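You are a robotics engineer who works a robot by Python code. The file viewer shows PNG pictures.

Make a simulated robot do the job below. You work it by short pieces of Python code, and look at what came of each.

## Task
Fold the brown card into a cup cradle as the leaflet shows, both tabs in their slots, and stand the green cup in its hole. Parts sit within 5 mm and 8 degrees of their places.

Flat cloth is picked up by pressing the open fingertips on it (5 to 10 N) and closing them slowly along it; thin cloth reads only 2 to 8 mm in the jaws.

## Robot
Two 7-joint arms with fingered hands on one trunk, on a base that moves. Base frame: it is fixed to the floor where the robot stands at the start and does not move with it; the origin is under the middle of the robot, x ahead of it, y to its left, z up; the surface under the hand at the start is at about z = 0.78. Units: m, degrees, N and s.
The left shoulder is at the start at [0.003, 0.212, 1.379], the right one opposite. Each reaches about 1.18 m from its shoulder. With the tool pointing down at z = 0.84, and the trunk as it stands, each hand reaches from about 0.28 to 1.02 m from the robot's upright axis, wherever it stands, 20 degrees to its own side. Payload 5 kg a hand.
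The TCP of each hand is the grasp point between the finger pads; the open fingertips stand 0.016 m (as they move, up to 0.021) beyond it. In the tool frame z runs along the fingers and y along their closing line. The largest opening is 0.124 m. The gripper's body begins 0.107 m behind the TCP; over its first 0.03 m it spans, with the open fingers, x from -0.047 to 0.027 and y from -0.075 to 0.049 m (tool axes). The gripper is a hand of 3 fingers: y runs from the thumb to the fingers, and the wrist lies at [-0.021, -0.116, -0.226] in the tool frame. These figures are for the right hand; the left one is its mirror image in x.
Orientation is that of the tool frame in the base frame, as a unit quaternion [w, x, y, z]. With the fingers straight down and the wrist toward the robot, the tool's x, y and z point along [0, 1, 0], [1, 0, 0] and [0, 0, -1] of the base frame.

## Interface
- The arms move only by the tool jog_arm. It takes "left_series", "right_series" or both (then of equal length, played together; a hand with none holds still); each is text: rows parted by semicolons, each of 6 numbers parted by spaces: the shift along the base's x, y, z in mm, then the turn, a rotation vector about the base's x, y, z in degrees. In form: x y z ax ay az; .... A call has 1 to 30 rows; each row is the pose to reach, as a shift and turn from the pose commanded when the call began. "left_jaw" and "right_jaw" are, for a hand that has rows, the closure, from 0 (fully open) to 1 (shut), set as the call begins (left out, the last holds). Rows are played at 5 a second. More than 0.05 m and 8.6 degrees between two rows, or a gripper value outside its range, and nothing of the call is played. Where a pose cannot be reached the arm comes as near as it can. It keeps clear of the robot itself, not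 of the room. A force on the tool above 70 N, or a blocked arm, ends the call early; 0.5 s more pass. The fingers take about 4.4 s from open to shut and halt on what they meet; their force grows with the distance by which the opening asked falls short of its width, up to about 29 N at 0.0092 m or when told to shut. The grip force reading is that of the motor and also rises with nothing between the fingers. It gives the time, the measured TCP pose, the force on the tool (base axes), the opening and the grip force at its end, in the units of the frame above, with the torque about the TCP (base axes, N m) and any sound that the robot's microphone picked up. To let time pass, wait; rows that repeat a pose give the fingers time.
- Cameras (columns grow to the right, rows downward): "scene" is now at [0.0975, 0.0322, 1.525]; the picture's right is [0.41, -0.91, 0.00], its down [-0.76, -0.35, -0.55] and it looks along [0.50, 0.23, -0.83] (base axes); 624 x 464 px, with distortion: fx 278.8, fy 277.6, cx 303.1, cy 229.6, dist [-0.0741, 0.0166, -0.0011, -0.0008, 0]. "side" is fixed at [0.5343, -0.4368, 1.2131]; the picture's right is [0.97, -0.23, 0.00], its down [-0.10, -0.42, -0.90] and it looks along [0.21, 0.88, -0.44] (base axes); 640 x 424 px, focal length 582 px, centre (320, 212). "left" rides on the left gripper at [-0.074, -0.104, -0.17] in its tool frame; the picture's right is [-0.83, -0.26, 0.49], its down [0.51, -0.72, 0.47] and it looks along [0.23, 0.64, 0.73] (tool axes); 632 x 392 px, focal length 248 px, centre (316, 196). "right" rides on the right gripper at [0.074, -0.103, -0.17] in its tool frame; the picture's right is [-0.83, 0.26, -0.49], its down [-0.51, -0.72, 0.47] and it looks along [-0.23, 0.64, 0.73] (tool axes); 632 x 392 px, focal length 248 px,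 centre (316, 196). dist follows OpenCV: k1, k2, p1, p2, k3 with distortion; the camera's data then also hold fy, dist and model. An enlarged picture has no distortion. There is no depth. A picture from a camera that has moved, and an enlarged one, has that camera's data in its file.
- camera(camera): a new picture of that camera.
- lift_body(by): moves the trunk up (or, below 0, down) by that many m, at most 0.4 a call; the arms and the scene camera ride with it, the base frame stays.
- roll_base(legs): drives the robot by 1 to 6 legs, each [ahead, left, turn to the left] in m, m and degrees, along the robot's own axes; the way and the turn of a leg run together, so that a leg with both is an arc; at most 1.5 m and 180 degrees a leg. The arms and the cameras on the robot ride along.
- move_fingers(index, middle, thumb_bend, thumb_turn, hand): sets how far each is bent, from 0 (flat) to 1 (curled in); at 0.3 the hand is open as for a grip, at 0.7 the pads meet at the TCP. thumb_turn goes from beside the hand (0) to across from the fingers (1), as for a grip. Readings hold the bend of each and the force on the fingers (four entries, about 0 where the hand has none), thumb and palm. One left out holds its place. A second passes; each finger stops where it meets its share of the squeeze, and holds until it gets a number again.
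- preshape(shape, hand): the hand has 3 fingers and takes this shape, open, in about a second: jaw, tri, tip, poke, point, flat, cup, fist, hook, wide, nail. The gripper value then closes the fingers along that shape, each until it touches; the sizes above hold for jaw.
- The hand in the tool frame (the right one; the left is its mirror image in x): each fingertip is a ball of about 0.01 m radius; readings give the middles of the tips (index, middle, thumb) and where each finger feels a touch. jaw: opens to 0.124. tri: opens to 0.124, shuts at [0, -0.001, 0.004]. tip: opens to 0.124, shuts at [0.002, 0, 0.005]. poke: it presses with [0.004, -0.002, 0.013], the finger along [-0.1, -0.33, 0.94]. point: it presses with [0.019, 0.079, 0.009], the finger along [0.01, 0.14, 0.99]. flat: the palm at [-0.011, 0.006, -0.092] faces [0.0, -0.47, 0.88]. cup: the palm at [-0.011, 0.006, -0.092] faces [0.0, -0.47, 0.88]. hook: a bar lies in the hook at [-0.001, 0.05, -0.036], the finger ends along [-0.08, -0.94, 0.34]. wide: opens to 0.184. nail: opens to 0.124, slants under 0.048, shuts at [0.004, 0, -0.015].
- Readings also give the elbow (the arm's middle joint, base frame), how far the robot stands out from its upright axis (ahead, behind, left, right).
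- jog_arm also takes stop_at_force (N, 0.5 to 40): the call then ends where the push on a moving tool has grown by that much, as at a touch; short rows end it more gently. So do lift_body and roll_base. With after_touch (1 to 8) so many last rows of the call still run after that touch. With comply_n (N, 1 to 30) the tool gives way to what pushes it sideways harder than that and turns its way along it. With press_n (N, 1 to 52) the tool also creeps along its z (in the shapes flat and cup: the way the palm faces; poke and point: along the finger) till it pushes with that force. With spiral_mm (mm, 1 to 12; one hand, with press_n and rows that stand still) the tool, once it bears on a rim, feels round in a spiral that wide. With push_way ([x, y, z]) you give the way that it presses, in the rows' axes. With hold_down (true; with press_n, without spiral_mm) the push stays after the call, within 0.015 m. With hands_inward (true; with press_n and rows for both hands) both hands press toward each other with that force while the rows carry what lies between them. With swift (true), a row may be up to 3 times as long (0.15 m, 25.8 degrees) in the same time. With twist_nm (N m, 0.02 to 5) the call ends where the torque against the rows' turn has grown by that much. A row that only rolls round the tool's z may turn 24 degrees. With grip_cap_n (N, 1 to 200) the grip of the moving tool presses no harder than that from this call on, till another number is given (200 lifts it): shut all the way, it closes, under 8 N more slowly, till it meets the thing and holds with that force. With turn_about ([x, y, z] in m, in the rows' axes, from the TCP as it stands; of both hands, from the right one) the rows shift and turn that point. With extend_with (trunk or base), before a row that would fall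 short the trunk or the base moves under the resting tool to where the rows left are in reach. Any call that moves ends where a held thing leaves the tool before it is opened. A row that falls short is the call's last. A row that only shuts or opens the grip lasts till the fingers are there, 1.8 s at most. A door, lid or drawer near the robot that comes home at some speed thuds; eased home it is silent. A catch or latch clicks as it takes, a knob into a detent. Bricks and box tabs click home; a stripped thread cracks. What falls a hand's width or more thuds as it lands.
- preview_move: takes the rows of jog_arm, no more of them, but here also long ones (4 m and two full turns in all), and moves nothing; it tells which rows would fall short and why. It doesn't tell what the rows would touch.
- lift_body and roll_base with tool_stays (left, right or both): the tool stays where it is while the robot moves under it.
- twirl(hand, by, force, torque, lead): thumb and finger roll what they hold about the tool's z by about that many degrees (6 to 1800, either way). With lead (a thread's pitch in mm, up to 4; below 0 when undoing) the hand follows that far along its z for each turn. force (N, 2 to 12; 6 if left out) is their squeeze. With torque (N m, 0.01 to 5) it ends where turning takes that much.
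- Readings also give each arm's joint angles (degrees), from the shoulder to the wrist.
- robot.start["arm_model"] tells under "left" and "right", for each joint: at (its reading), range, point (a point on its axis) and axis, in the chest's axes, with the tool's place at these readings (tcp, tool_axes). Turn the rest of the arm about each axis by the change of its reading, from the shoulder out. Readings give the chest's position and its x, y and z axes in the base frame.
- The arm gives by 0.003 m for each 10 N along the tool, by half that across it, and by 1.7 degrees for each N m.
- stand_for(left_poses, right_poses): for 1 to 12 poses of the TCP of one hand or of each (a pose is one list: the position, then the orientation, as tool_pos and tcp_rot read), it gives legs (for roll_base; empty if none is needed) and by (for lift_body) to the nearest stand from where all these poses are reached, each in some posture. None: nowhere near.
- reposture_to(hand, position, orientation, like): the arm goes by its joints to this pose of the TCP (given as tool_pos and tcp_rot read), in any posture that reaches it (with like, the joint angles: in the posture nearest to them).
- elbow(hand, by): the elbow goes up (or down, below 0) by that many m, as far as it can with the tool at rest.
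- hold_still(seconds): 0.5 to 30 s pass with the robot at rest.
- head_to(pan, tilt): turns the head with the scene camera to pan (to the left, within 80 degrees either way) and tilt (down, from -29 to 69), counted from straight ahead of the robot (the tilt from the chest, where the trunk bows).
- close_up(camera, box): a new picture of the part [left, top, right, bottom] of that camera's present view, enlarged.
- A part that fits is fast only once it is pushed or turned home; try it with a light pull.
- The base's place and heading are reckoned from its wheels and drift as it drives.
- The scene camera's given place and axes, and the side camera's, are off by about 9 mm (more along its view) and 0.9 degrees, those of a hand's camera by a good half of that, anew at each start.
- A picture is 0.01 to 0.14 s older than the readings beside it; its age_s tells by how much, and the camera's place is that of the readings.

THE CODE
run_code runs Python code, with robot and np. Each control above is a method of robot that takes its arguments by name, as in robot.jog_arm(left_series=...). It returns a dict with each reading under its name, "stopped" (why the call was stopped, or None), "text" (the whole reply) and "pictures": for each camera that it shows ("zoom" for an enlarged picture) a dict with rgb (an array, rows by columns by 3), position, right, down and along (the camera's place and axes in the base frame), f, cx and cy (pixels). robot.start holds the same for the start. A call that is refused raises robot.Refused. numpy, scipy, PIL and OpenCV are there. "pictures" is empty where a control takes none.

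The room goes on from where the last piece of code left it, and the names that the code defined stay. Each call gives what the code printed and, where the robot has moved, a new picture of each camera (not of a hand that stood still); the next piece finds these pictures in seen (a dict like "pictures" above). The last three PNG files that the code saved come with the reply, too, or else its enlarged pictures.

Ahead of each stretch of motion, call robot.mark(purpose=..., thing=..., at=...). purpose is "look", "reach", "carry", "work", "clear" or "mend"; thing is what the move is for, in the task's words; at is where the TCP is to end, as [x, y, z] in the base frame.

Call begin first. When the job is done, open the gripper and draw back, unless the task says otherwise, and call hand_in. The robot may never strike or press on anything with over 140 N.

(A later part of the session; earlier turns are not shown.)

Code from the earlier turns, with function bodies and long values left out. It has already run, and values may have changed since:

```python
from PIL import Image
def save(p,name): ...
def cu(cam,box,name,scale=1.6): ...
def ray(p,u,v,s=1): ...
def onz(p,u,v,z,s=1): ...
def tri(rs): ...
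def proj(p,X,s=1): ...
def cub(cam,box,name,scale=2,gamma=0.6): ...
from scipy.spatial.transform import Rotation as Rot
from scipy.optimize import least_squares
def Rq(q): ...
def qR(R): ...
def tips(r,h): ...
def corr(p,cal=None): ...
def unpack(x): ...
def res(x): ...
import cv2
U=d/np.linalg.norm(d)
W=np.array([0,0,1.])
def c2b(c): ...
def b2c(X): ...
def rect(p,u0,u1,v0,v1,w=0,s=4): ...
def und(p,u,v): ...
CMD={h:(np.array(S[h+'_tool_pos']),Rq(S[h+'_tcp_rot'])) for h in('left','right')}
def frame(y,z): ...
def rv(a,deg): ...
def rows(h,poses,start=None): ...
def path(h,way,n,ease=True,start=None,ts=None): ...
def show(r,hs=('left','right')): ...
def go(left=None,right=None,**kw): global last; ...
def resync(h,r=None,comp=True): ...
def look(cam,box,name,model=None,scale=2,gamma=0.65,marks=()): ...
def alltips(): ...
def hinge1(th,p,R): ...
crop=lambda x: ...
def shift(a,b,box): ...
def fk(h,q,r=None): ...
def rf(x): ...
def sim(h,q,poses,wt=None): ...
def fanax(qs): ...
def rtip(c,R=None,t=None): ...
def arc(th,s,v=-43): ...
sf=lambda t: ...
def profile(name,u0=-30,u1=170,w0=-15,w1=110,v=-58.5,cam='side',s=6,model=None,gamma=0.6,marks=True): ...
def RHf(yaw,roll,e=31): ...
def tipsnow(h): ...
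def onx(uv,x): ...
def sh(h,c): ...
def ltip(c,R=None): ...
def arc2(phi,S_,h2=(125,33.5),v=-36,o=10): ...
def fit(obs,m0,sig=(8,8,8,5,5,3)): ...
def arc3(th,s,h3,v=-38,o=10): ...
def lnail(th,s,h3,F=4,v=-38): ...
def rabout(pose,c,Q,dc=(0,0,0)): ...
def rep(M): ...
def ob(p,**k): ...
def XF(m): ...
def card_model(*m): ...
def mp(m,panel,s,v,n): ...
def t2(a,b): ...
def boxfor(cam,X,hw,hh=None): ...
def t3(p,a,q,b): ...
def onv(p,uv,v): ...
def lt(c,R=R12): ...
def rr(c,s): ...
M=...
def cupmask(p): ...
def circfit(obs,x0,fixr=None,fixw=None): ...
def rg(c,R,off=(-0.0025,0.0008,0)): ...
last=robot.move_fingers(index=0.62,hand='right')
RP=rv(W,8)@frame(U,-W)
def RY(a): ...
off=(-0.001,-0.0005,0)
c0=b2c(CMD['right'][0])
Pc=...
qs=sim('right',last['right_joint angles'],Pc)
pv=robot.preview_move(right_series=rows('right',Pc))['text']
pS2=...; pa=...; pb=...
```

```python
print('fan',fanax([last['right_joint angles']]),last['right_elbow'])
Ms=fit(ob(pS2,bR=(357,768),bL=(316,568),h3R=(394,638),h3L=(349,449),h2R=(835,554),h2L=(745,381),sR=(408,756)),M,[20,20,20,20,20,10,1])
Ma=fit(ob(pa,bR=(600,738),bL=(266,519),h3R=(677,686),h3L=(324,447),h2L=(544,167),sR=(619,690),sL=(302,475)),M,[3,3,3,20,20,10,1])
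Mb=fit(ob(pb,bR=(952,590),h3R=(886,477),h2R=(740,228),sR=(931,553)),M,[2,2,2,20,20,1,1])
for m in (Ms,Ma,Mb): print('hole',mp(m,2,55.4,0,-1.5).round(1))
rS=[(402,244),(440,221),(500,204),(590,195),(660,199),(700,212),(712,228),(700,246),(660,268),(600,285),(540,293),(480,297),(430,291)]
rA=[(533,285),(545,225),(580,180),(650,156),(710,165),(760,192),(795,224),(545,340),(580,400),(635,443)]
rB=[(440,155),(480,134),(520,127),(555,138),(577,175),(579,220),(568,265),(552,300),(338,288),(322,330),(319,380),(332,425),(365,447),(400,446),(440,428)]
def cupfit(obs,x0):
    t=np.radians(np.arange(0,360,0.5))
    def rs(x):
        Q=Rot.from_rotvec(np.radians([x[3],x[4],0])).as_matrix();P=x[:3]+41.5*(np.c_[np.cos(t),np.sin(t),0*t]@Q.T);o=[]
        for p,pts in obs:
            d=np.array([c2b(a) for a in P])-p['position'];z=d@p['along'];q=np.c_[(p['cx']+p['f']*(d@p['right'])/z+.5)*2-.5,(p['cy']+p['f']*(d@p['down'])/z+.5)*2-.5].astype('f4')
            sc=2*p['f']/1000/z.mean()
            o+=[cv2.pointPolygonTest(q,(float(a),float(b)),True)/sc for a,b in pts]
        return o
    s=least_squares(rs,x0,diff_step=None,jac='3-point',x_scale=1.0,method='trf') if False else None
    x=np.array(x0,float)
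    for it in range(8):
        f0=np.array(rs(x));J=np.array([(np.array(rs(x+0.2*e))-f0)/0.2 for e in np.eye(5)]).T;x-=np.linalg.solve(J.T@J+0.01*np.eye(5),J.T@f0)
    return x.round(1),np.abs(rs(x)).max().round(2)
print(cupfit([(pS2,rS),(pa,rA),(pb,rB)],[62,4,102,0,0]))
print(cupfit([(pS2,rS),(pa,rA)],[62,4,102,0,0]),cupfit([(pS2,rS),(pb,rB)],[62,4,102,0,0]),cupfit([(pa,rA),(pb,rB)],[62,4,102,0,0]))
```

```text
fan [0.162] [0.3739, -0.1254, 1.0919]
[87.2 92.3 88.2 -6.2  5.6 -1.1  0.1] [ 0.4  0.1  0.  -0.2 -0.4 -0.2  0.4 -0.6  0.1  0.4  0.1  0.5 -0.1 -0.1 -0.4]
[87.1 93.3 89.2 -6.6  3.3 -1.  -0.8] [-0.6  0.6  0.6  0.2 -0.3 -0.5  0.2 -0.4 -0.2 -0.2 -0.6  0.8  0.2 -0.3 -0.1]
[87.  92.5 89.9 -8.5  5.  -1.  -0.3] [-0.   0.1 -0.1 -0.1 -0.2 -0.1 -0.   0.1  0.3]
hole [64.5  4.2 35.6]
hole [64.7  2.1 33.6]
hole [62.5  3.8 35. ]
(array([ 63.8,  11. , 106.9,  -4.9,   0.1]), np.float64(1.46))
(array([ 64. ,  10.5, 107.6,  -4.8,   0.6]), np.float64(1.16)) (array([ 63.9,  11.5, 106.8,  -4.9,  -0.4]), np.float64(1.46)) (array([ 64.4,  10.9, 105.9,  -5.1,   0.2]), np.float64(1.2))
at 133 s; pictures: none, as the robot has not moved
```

```python
cc=np.array([64,11,106.8]);P0=CMD['right']
Pd=path('right',[rabout(P0,cc,rv(U,4.2),[-0.2,-6.3,-16]),rabout(P0,cc,rv(U,4.9),[-0.3,-7.3,-39])],6)
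print(fanax(sim('right',last['right_joint angles'],Pd)))
pv=robot.preview_move(right_series=rows('right',Pd))['text'];print(pv)
if pv.startswith('every row'):
    r=go(right=Pd);print(fanax([last['right_joint angles']]))
    pS2=look('side',[90,150,230,285],'a.png',gamma=0.5)
    pa=look('right',[150,160,400,392],'b.png',gamma=0.55)
    pb=look('left',[200,20,370,160],'c.png',gamma=0.55)
```

```text
[0.158 0.154 0.151 0.152 0.153 0.153]
every row is in reach
right fingertips at the last pose, as now bent (base frame): [[0.528, 0.392, 0.839], [0.532, 0.366, 0.84], [0.442, 0.353, 0.84]]
t 134.4 stopped None {'right_touch': [[0.011, 0.0391, 0.0022], [-0.0128, 0.0351, 0.0027], [0.0015, -0.0403, 0.0005]], "right joints allow a turn about the tool's z of": [80.0, -160.0]}
left tcp [-162.9   25.9   77.1] cmd [-164.2   26.3   78.6] rot err [ 0.1 -0.2  0.4] F [ 0.6  0.7 -0.1] open 0.1193 grip 0.0 ff [0.1, 0.1, 0.1, 0.0, 0.0, 0.0] bend [0.28, 1.0, 0.99, 0.87]
   tips [[-88.0, 7.9, 58.1], [-155.0, 39.9, 147.5], [-119.2, 2.7, 99.7]] elbow [-634.  201.  247.] q [-31.8, 27.4, 16.1, 142.1, 23.3, -82.8, 22.4]
right tcp [62.2 -1.3 62.3] cmd [63.1 -1.8 62.5] rot err [-0.3 -0.2 -0. ] F [-0.1 -0.6 -1.9] open 0.0789 grip 5.8 ff [4.3, 2.0, 0.0, 0.0, 6.1, 0.0] bend [0.45, 0.49, 0.45, 1.0]
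   tips [[106.0, 15.1, 57.6], [105.8, -10.3, 57.7], [14.7, -7.6, 56.9]] elbow [-151. -486.  284.] q [55.5, -3.2, -88.0, 88.8, 13.7, -77.9, 76.5]
[0.154]
at 134 s; pictures: scene, right, side, a.png, b.png, c.png
```

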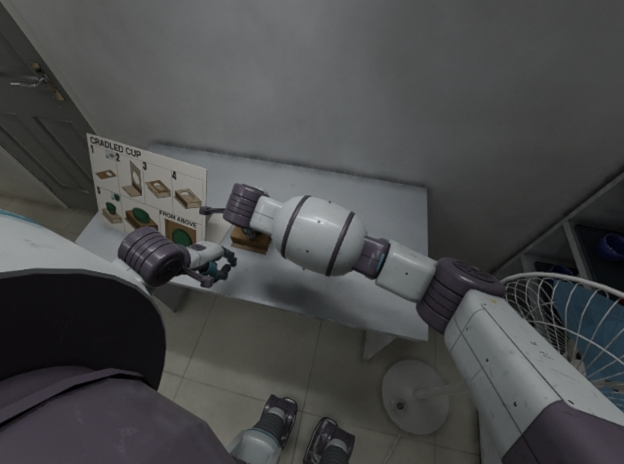

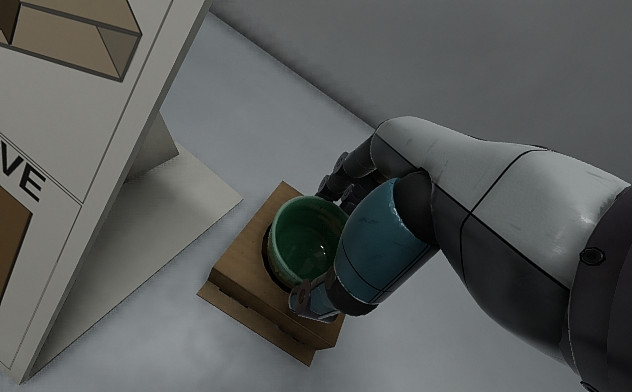

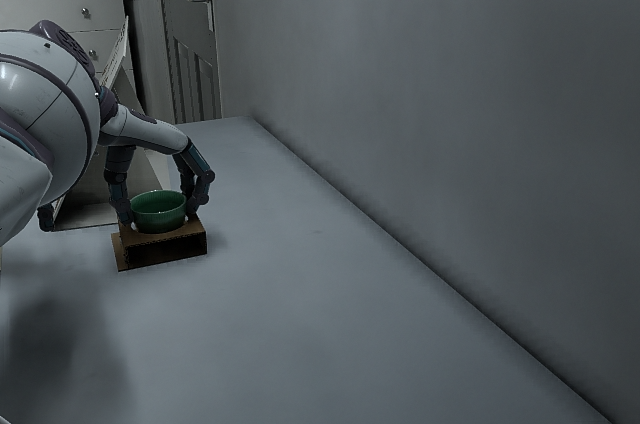

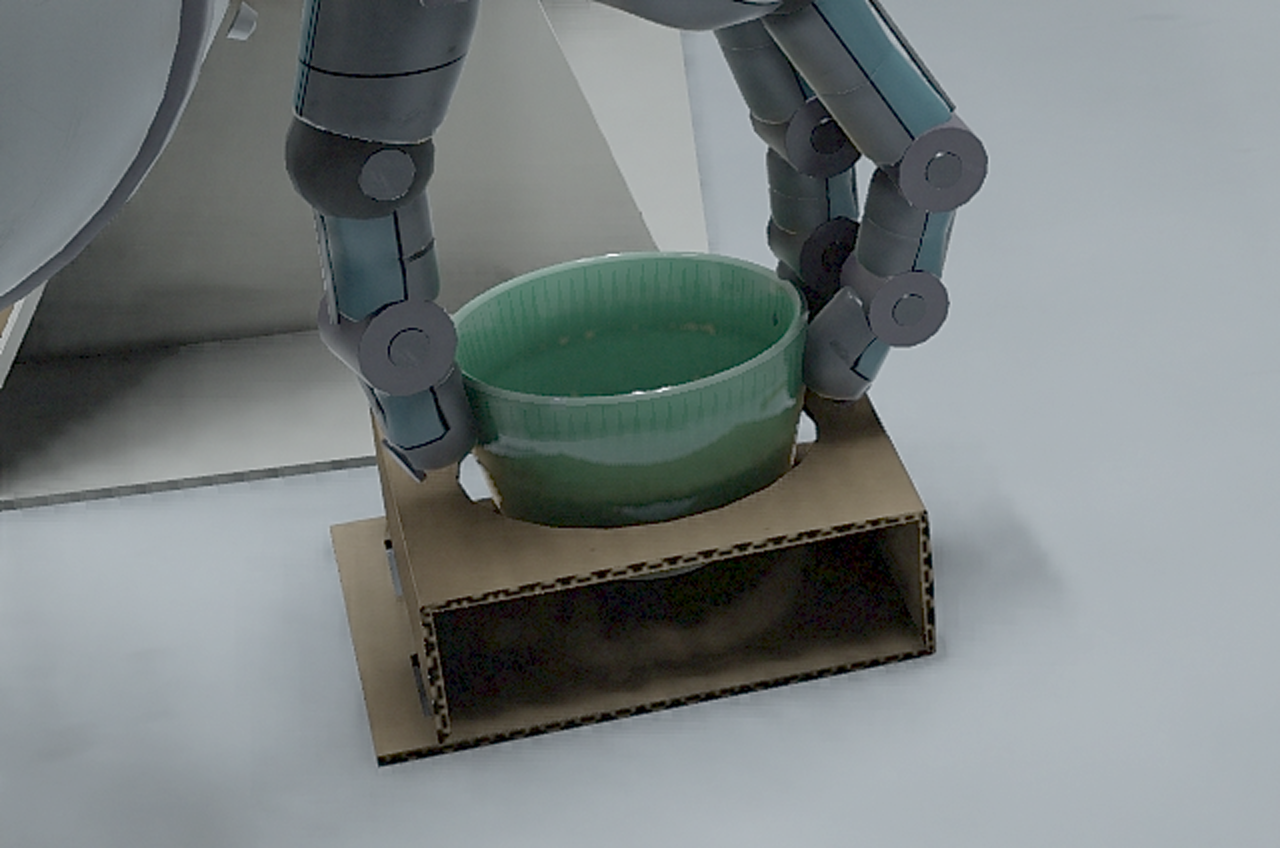

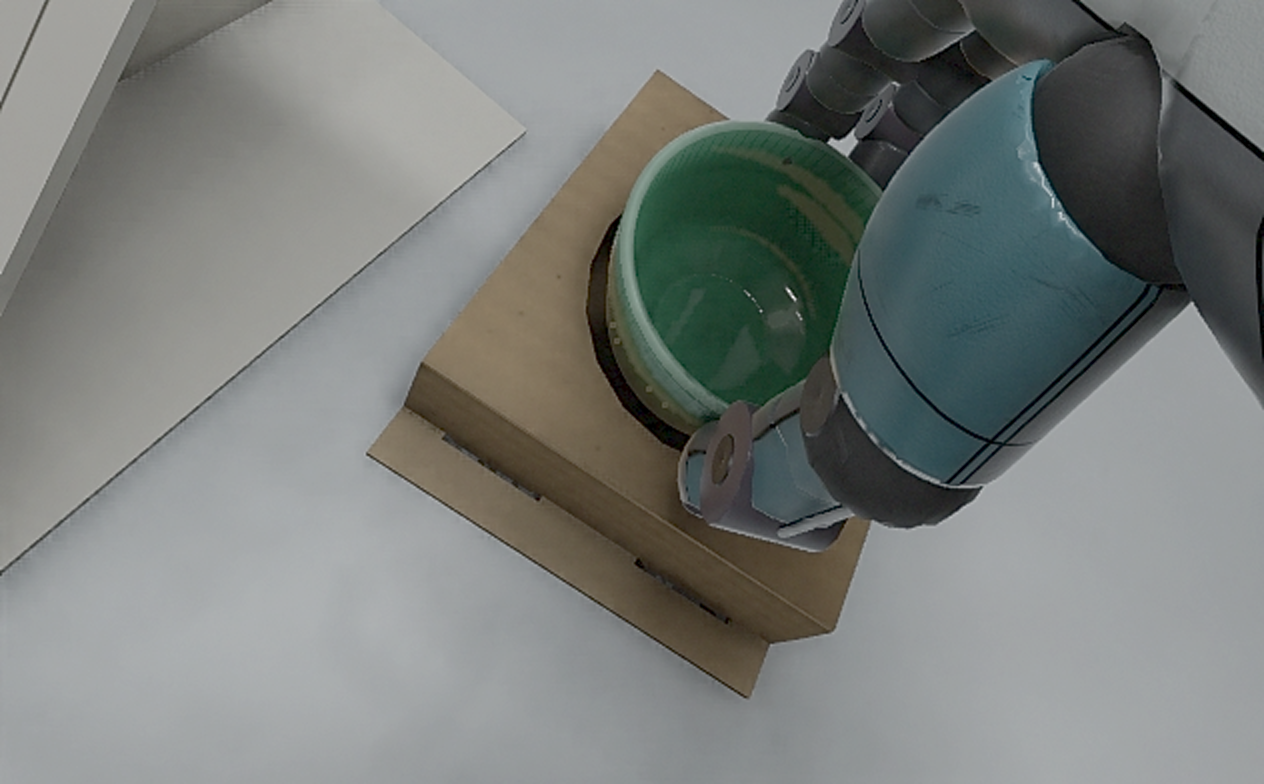

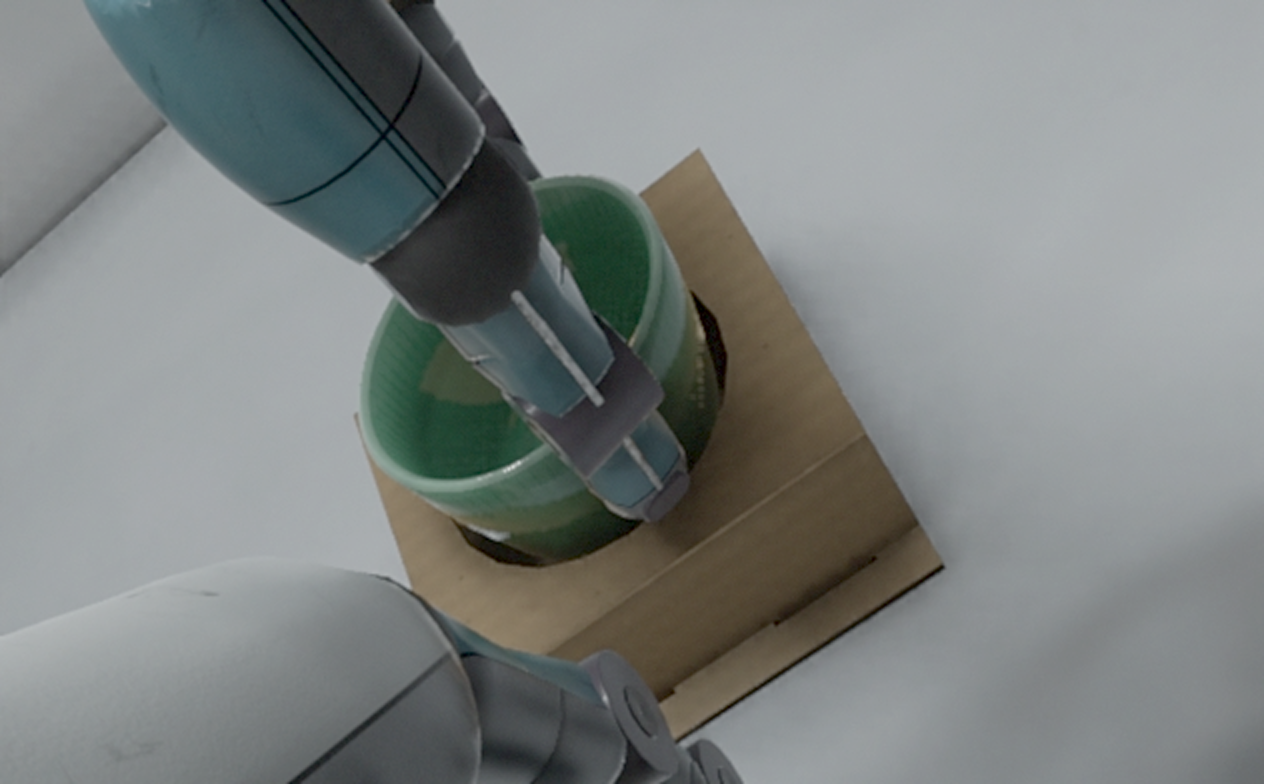

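```python
rS=[(455,315),(490,288),(560,262),(650,251),(730,256),(785,276),(807,312),(790,345),(740,374),(670,396),(580,406),(500,399)]
rB=[(540,179),(580,175),(620,184),(650,212),(663,260),(657,305),(640,345),(395,298),(372,340),(360,400),(368,450),(400,483),(450,491),(510,474)]
rA=[(618,245),(630,192),(665,145),(735,121),(795,131),(845,158),(880,190),(630,300),(665,360),(715,402)]
cf_=cupfit([(pS2,rS),(pa,rA),(pb,rB)],[63,4,68,0,0]);print(cf_,cupfit([(pS2,rS),(pb,rB)],[63,4,68,0,0]))
d=np.clip(np.array([63.4,3.7])-cf_[0][:2],-1.2,1.2);print(d)
if abs(cf_[0][2]-67.5)<2.5:
    Pd=[sh('right',[d[0]*s,d[1]*s,z]) for s,z in ((0.6,-3),(1,-6),(1,-8),(1,-9.5),(1,-11))]
    r=go(right=Pd,stop_at_force=2.5)
    if r['stopped']: resync('right',comp=False)
    pS2=look('side',[90,150,230,285],'a.png',gamma=0.45)
    pb=look('left',[200,20,370,160],'c.png',gamma=0.55)
```

```text
(array([64.2,  3.6, 66.9,  0.2,  0.5]), np.float64(2.31)) (array([63.5,  4.1, 66.7,  0.1, -0.2]), np.float64(1.17))
[-0.8  0.1]
t 136.1 stopped stopped in row 5 (right hand): the force on the tool changed by as much as was asked; the commanded pose now lies on the row's line, as far along as the tool got {'right_touch': [[0.0098, 0.0391, 0.0022], [-0.0131, 0.0346, 0.003], [0.001, -0.0398, 0.0015]], "right joints allow a turn about the tool's z of": [80.0, -70.0], 'stopped in row 5 (right hand)': "the force on the tool changed by as much as was asked; the commanded pose now lies on the row's line, as far along as the tool got"}
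left tcp [-163.    25.9   77. ] cmd [-164.2   26.3   78.6] rot err [ 0.1 -0.2  0.4] F [-0.5 -1.7 -0.3] open 0.1193 grip 0.1 ff [0.0, 0.1, 0.0, 0.0, 0.1, 0.1] bend [0.28, 1.0, 0.99, 0.87]
   tips [[-88.1, 7.9, 58.0], [-155.1, 39.9, 147.4], [-119.3, 2.7, 99.6]] elbow [-633.  199.  249.] q [-31.8, 27.4, 16.1, 142.1, 23.3, -82.8, 22.4]
right tcp [62.  -1.2 53.7] cmd [62.3 -1.7 51.5] rot err [-0.3 -0.2 -0. ] F [-0.4  0.7 -0.9] open 0.0789 grip 6.7 ff [4.3, 2.1, 0.0, 0.0, 6.3, 0.1] bend [0.45, 0.49, 0.45, 1.0]
   tips [[105.8, 15.1, 49.0], [105.6, -10.2, 49.1], [14.5, -7.6, 48.3]] elbow [-157. -487.  283.] q [54.9, -3.3, -88.1, 88.2, 13.1, -77.3, 76.5]
at 136 s; pictures: scene, right, side, a.png, c.png
```

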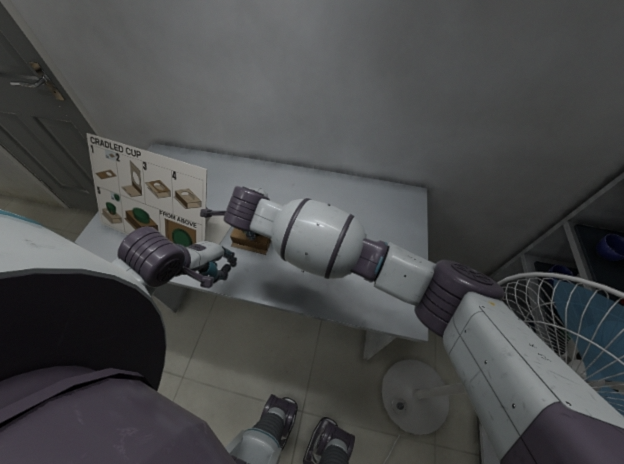

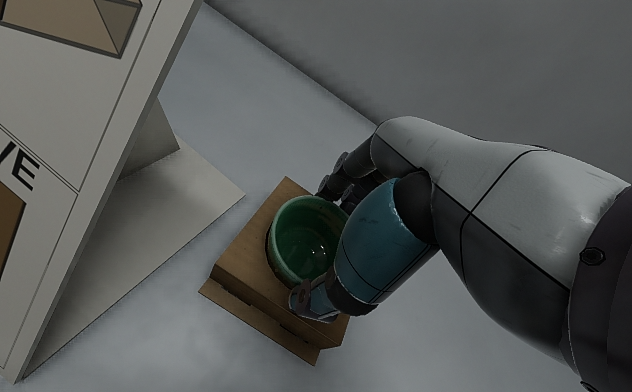

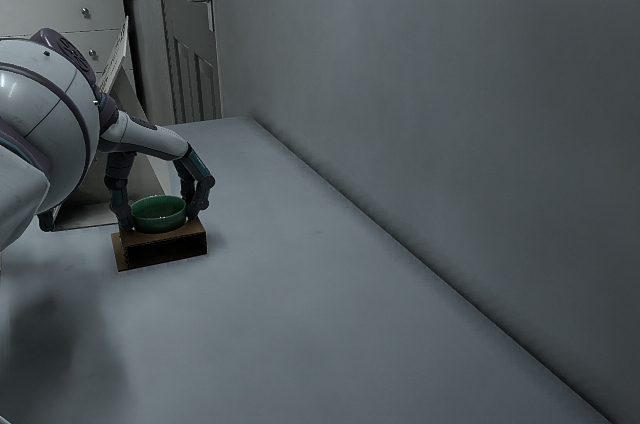

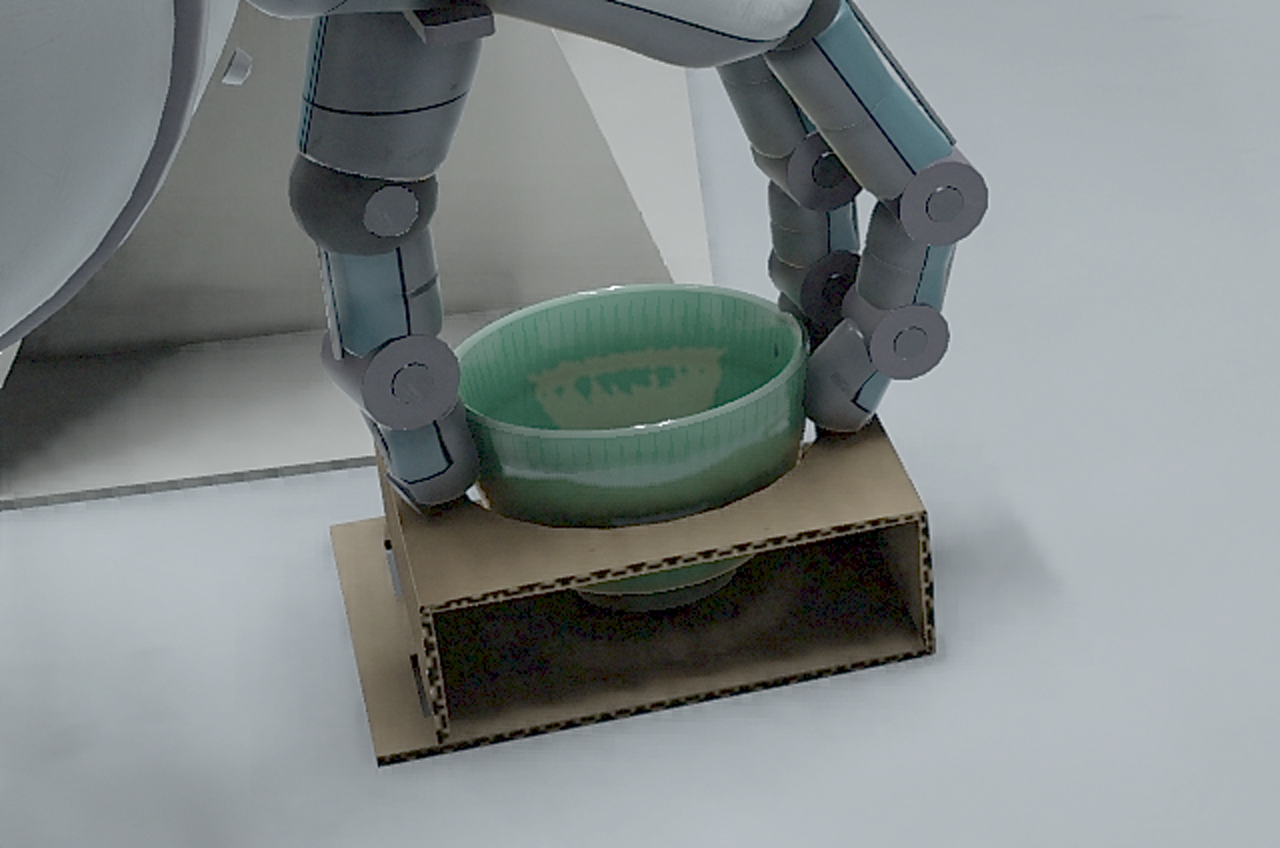

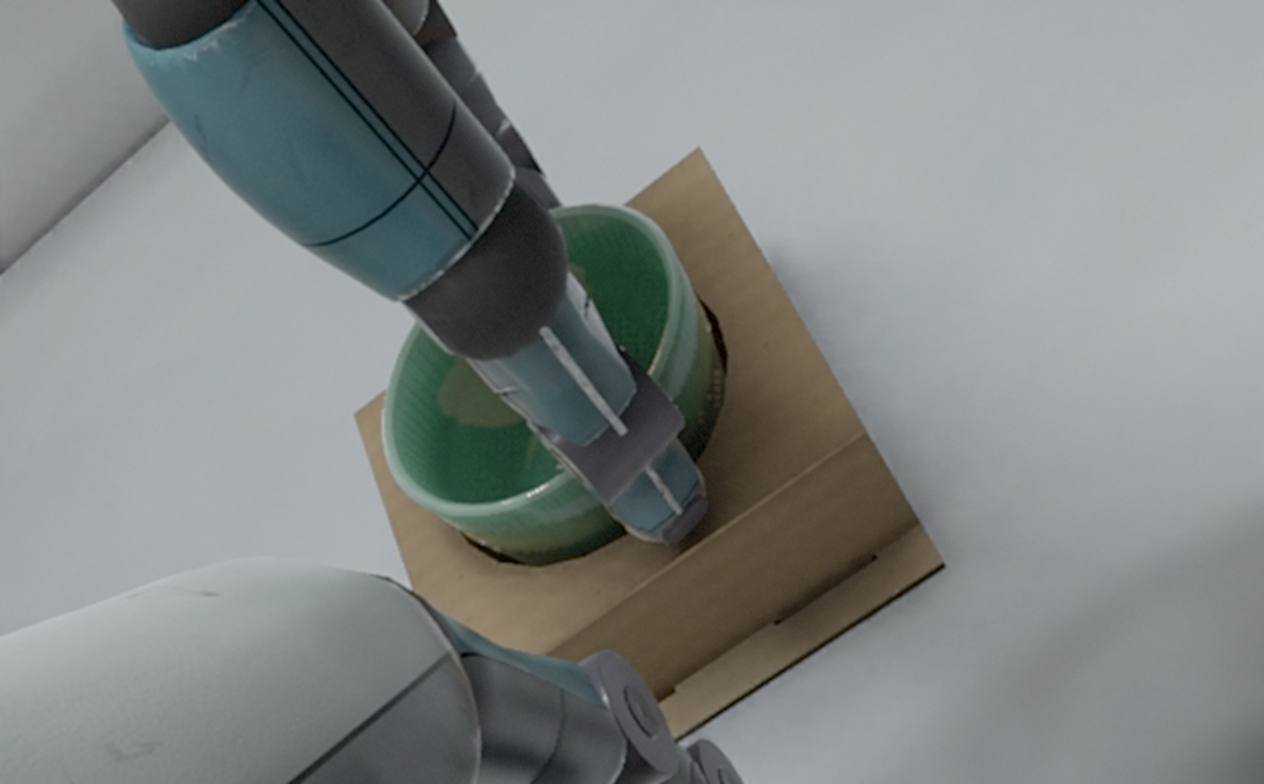

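```python
c0=b2c(CMD['right'][0]);Rn=CMD['right'][1]
end=(c2b([45,-150,150]),RY(-22))
robot.mark(purpose='clear',thing='green cup',at=end[0].tolist())
r=go(right=[sh('right',[0,0,0.2]),sh('right',[0,0,0.9]),sh('right',[0,0,2.2]),sh('right',[0,0,3.5])],right_jaw=0.0)
if r['stopped']: resync('right',comp=False)
print(r['right_fingertips'])
if r['stopped'] is None and max(r['right_finger forces'])<0.5 and min(abs(t[1]) for t in r['right_fingertips'])>0.053:
    Pu=path('right',[(c2b(c0+[0,0,35]),Rn),(c2b(c0+[-4,-35,75]),rv(U,2)@RY(0)),end],10)
    print(fanax(sim('right',last['right_joint angles'],Pu)))
    pv=robot.preview_move(right_series=rows('right',Pu))['text'];print(pv)
    if pv.startswith('every row'): r=go(right=Pu);print(fanax([last['right_joint angles']]))
pS2=look('side',[90,150,230,285],'a.png',gamma=0.45)
pc=look('scene',[215,190,305,270],'b.png')
pb=look('left',[200,20,370,160],'c.png',gamma=0.55)
```

```text
t 139.7 stopped None {"right joints allow a turn about the tool's z of": [80.0, -160.0]}
left tcp [-163.1   25.8   77.1] cmd [-164.2   26.3   78.6] rot err [ 0.1 -0.2  0.4] F [-0.5 -0.1  0.2] open 0.1193 grip 0.0 ff [0.0, 0.0, 0.0, 0.0, 0.0, 0.0] bend [0.28, 1.0, 0.99, 0.87]
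   tips [[-88.2, 7.8, 58.1], [-155.2, 39.8, 147.5], [-119.4, 2.6, 99.7]] elbow [-633.  199.  249.] q [-31.8, 27.4, 16.1, 142.1, 23.3, -82.8, 22.4]
right tcp [61.1 -1.6 58.4] cmd [62.  -1.2 57.2] rot err [-0.3 -0.2 -0. ] F [0.  0.2 0. ] open 0.1192 grip 0.0 ff [0.0, 0.0, 0.0, 0.0, 0.0, 0.0] bend [0.3, 0.3, 0.33, 0.97]
   tips [[130.2, 17.9, 56.0], [134.9, -7.0, 53.4], [-9.8, -10.6, 55.4]] elbow [-157. -486.  283.] q [55.0, -3.2, -87.9, 88.7, 13.3, -77.8, 76.4]
[[0.0095, 0.0711, 0.0042], [-0.016, 0.0722, 0.0048], [0.0007, -0.0715, 0.0021]]
[0.153 0.149 0.148 0.14  0.135 0.129 0.122 0.116 0.111 0.107]
every row is in reach
right fingertips at the last pose, as now bent (base frame): [[0.568, 0.212, 0.93], [0.563, 0.188, 0.929], [0.426, 0.233, 0.932]]
t 142.2 stopped None {"right joints allow a turn about the tool's z of": [10.0, -270.0]}
left tcp [-163.2   25.9   77.1] cmd [-164.2   26.3   78.6] rot err [ 0.1 -0.2  0.4] F [0.  0.6 0.3] open 0.1193 grip 0.0 ff [0.0, 0.1, 0.0, 0.0, 0.1, 0.0] bend [0.28, 1.0, 0.99, 0.87]
   tips [[-88.3, 7.9, 58.1], [-155.3, 39.9, 147.5], [-119.5, 2.7, 99.7]] elbow [-633.  199.  249.] q [-31.8, 27.4, 16.1, 142.1, 23.4, -82.8, 22.4]
right tcp [  44.6 -151.1  153.7] cmd [  45. -150.  150.] rot err [ 0.1 -0.1  0.1] F [-0.7  0.5  0.5] open 0.1192 grip 0.0 ff [0.0, 0.1, 0.1, 0.0, 0.0, 0.0] bend [0.3, 0.3, 0.33, 0.97]
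   tips [[114.1, -168.8, 149.6], [105.7, -192.9, 149.0], [-21.5, -123.8, 151.5]] elbow [-142. -560.  303.] q [58.4, 4.9, -82.7, 105.8, 15.6, -109.4, 95.4]
[0.093]
at 142 s; pictures: scene, right, side, a.png, b.png, c.png
```

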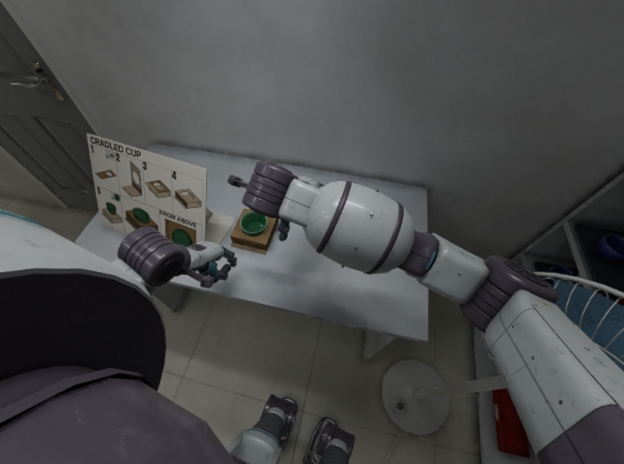

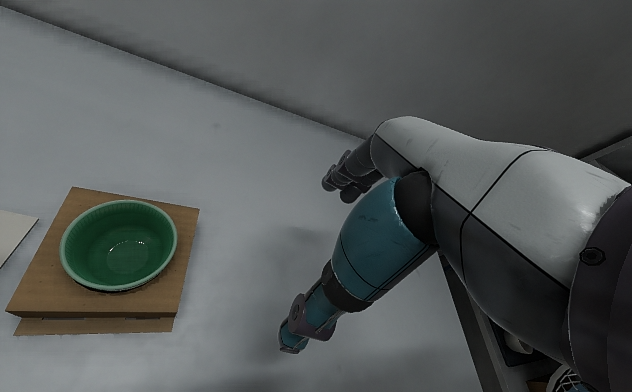

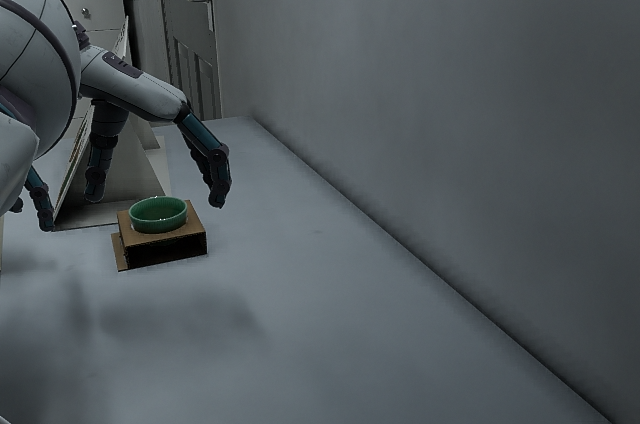

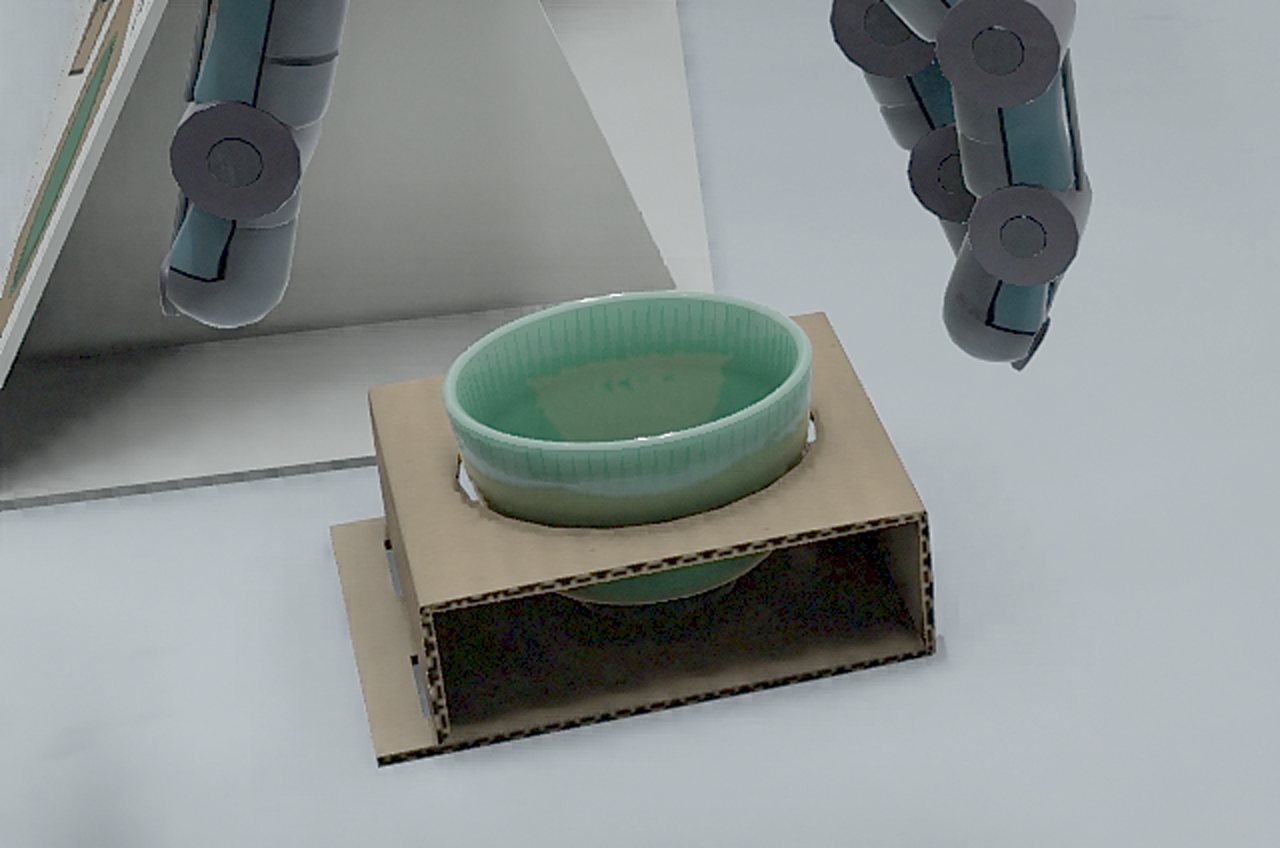

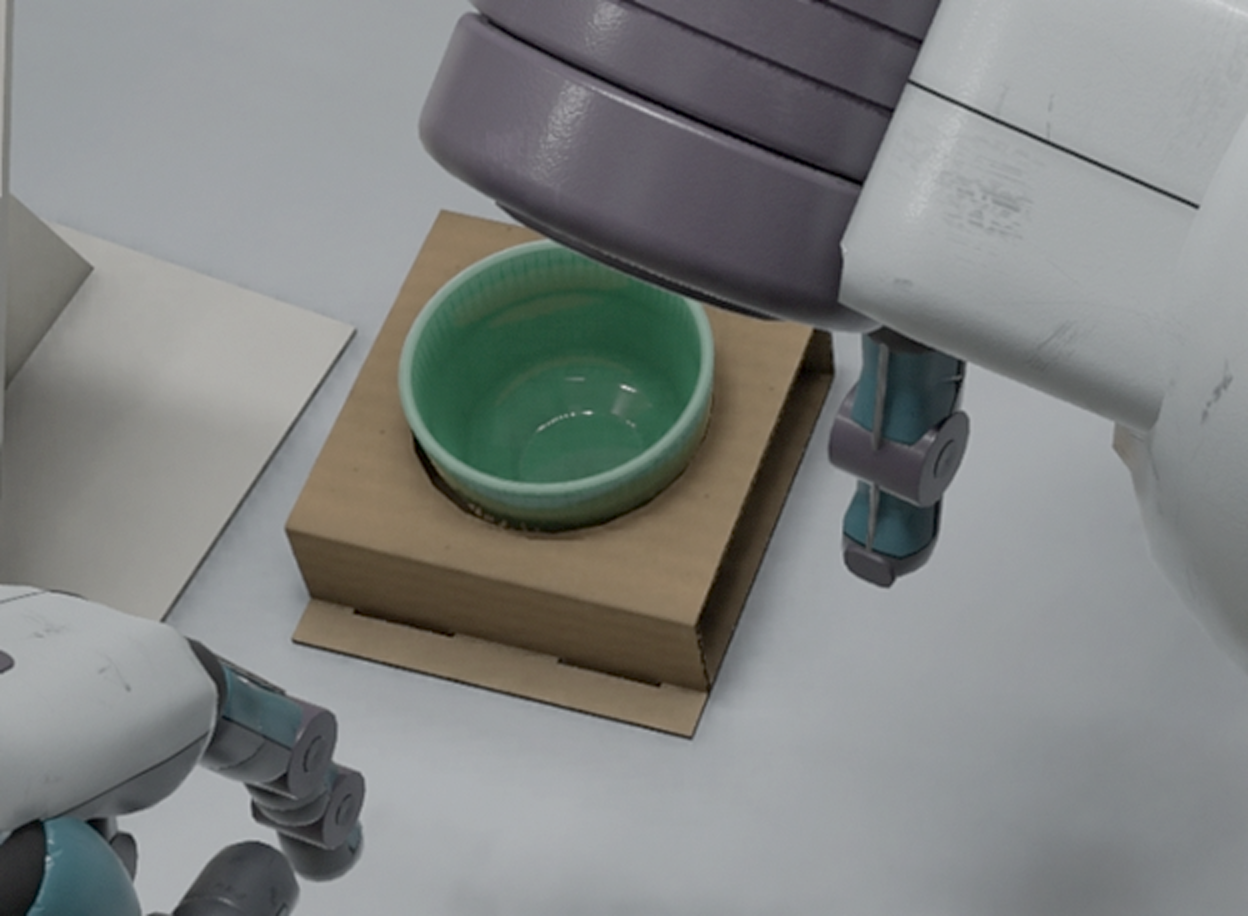

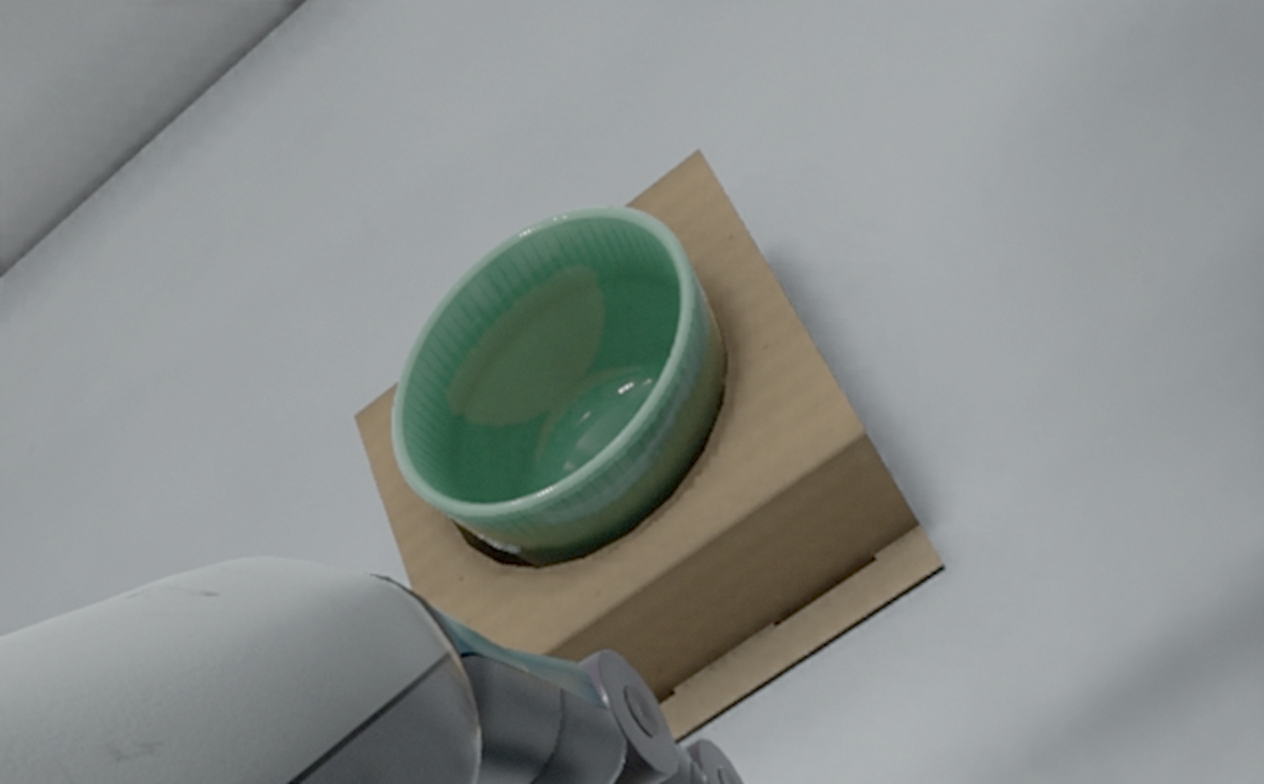

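```python
print(last['text'][-700:])
Ms=fit(ob(pS2,bR=(378,757),bL=(331,528),h3R=(421,606),h3L=(369,391),h2R=(928,511),h2L=(824,312),sR=(437,744),h1R=(925,645)),M,[20,20,20,20,20,10,1])
print('hole',mp(Ms,2,55.4,0,-1.5).round(1),'nominal on base',mp(Ms,0,69,0,1.5).round(1))
rS=[(443,392),(458,355),(510,319),(580,298),(670,290),(750,298),(797,322),(812,355),(795,385),(745,415),(670,440),(580,451),(500,444),(458,421)]
rB=[(400,380),(440,305),(500,245),(560,214),(620,207),(665,226),(692,270),(694,320),(672,385),(630,445),(570,492),(510,515),(455,515),(412,487),(392,435)]
print(cupfit([(pS2,rS),(pb,rB)],[63,4,58,0,0]))
pa=look('right',[0,170,220,350],'a.png',gamma=0.55)
pF=look('scene',[420,220,624,400],'b.png',gamma=0.6)
now=robot.camera(camera='scene')['pictures']['scene']
st=robot.start['pictures']['scene']
Image.fromarray((255*(np.hstack([st['rgb'],now['rgb']])/255.)**0.7).astype('uint8')).save('c.png')
```

```text
]
right_opening: 0.1192
right_grip_force: 0.0
right_shape: jaw
right_bend: [0.3, 0.3, 0.33, 0.97]
right_finger forces: [0.0, 0.1, 0.1, 0.0, 0.0, 0.0]
right_fingertips: [[0.0095, 0.0711, 0.0042], [-0.016, 0.0722, 0.0048], [0.0007, -0.0715, 0.0021]]
right_joint angles: [58.4, 4.9, -82.7, 105.8, 15.6, -109.4, 95.4]
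right_elbow: [0.3843, -0.2187, 1.0846]
right joints allow a turn about the tool's z of: [10.0, -270.0]
trunk travel left (down, up): [-0.564, 0.0]
robot x, y, heading: [0.0004, -0.003, -0.2]
stands out: [0.589, 0.307, 0.526, 0.293]
chest position: [-0.0172, 0.0002, 1.3822]
chest axes: [[0.9934, 0.0, -0.1151], [0.0, 1.0, -0.0001], [0.1151, 0.0001, 0.9934]]
head pan, tilt: [24.5, 56.5]
[86.5 93.  88.  -6.4  5.2 -1.1  0.2] [ 0.4 -0.1  0.1 -0.4 -0.6 -0.1  0.8 -0.5 -0.1  0.3  0.   0.5 -0.1 -0.1 -0.6  0.5  0.2]
hole [64.6  3.8 35.7] nominal on base [62.6  3.8  0.3]
(array([62.6,  2.7, 56.3,  0.6, -1. ]), np.float64(1.78))
at 142 s; pictures: a.png, b.png, c.png
```

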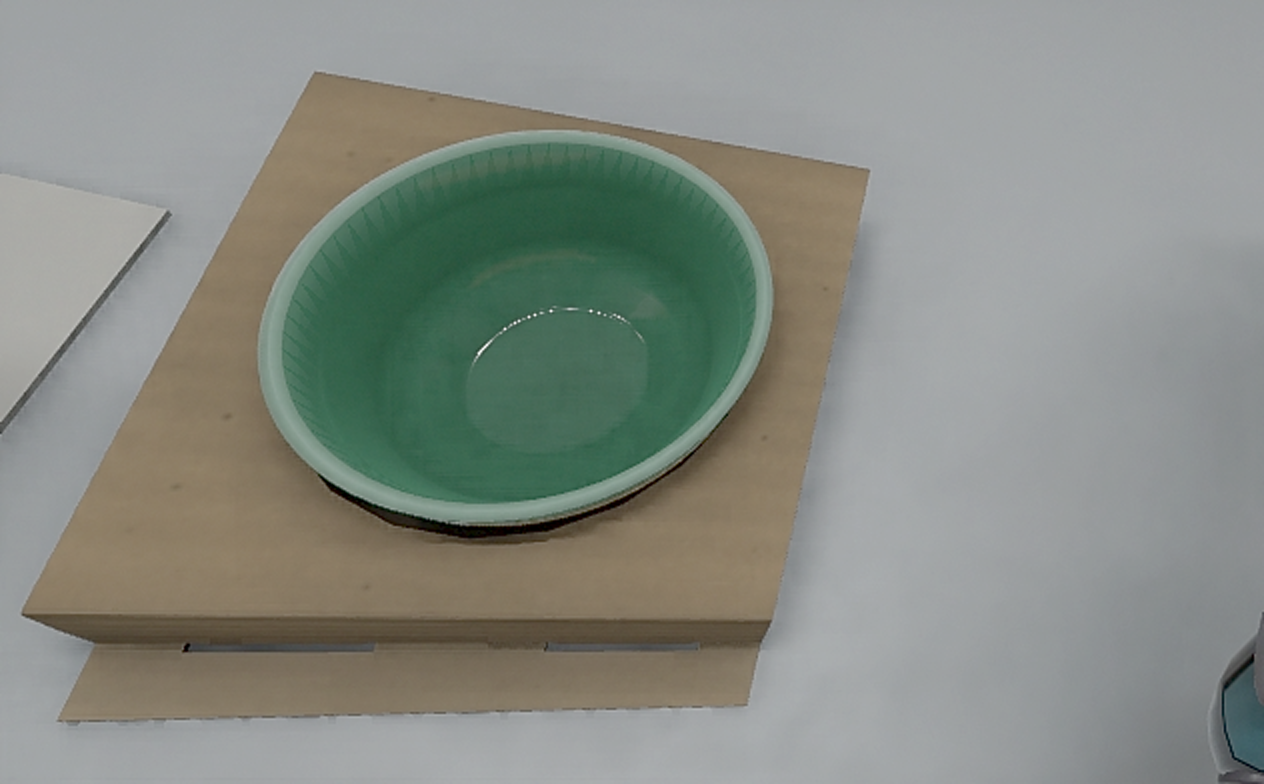

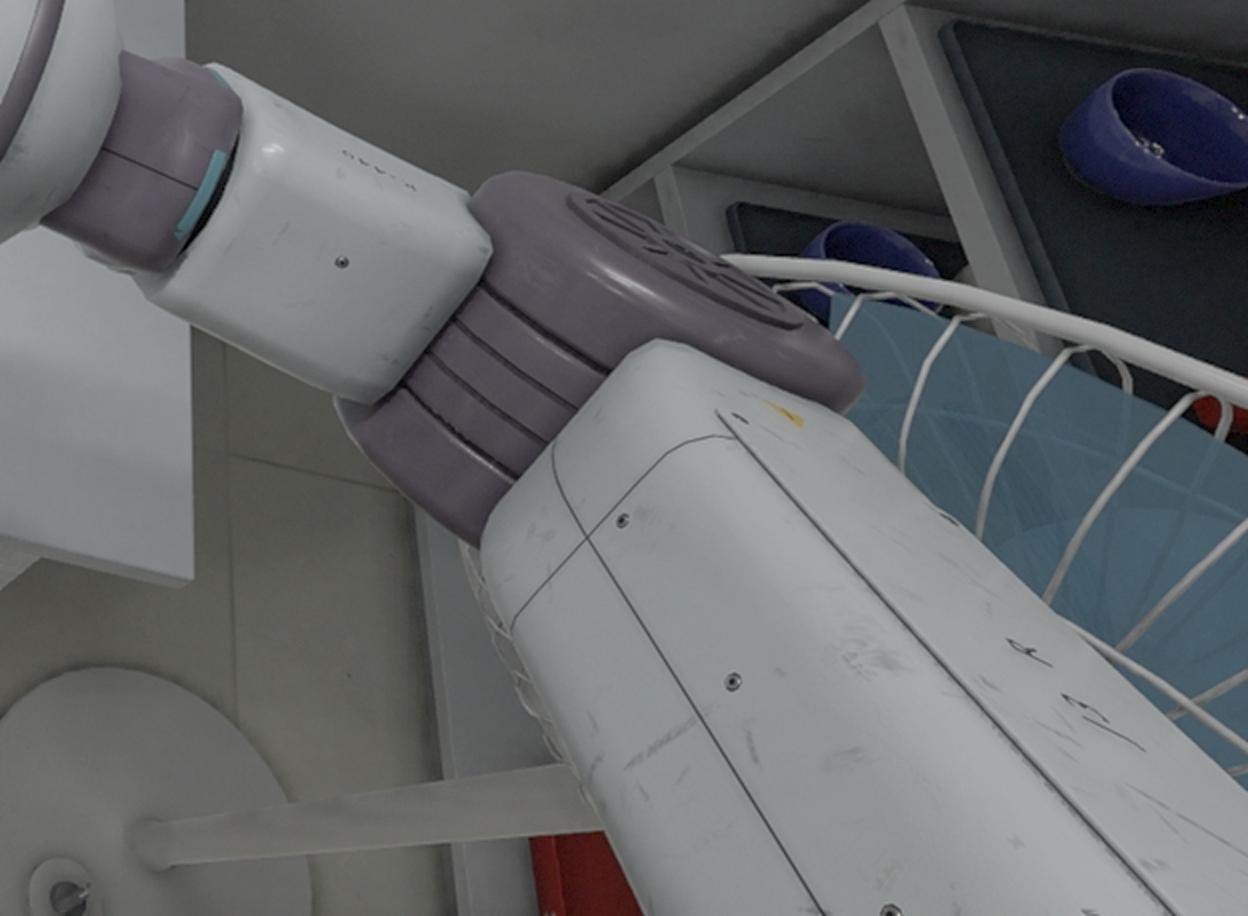

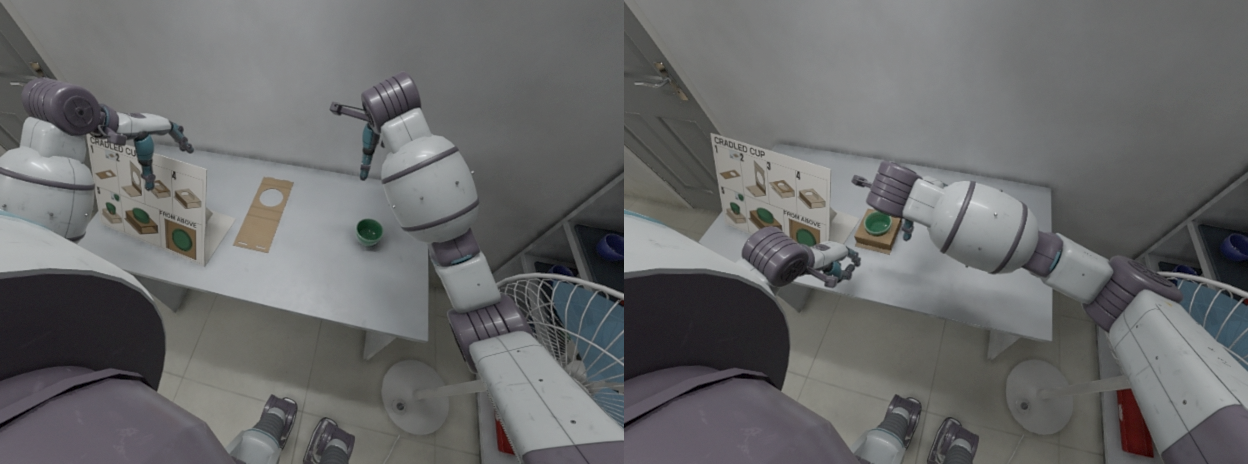

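Request:
hand_in()

```text
Handed in.
```

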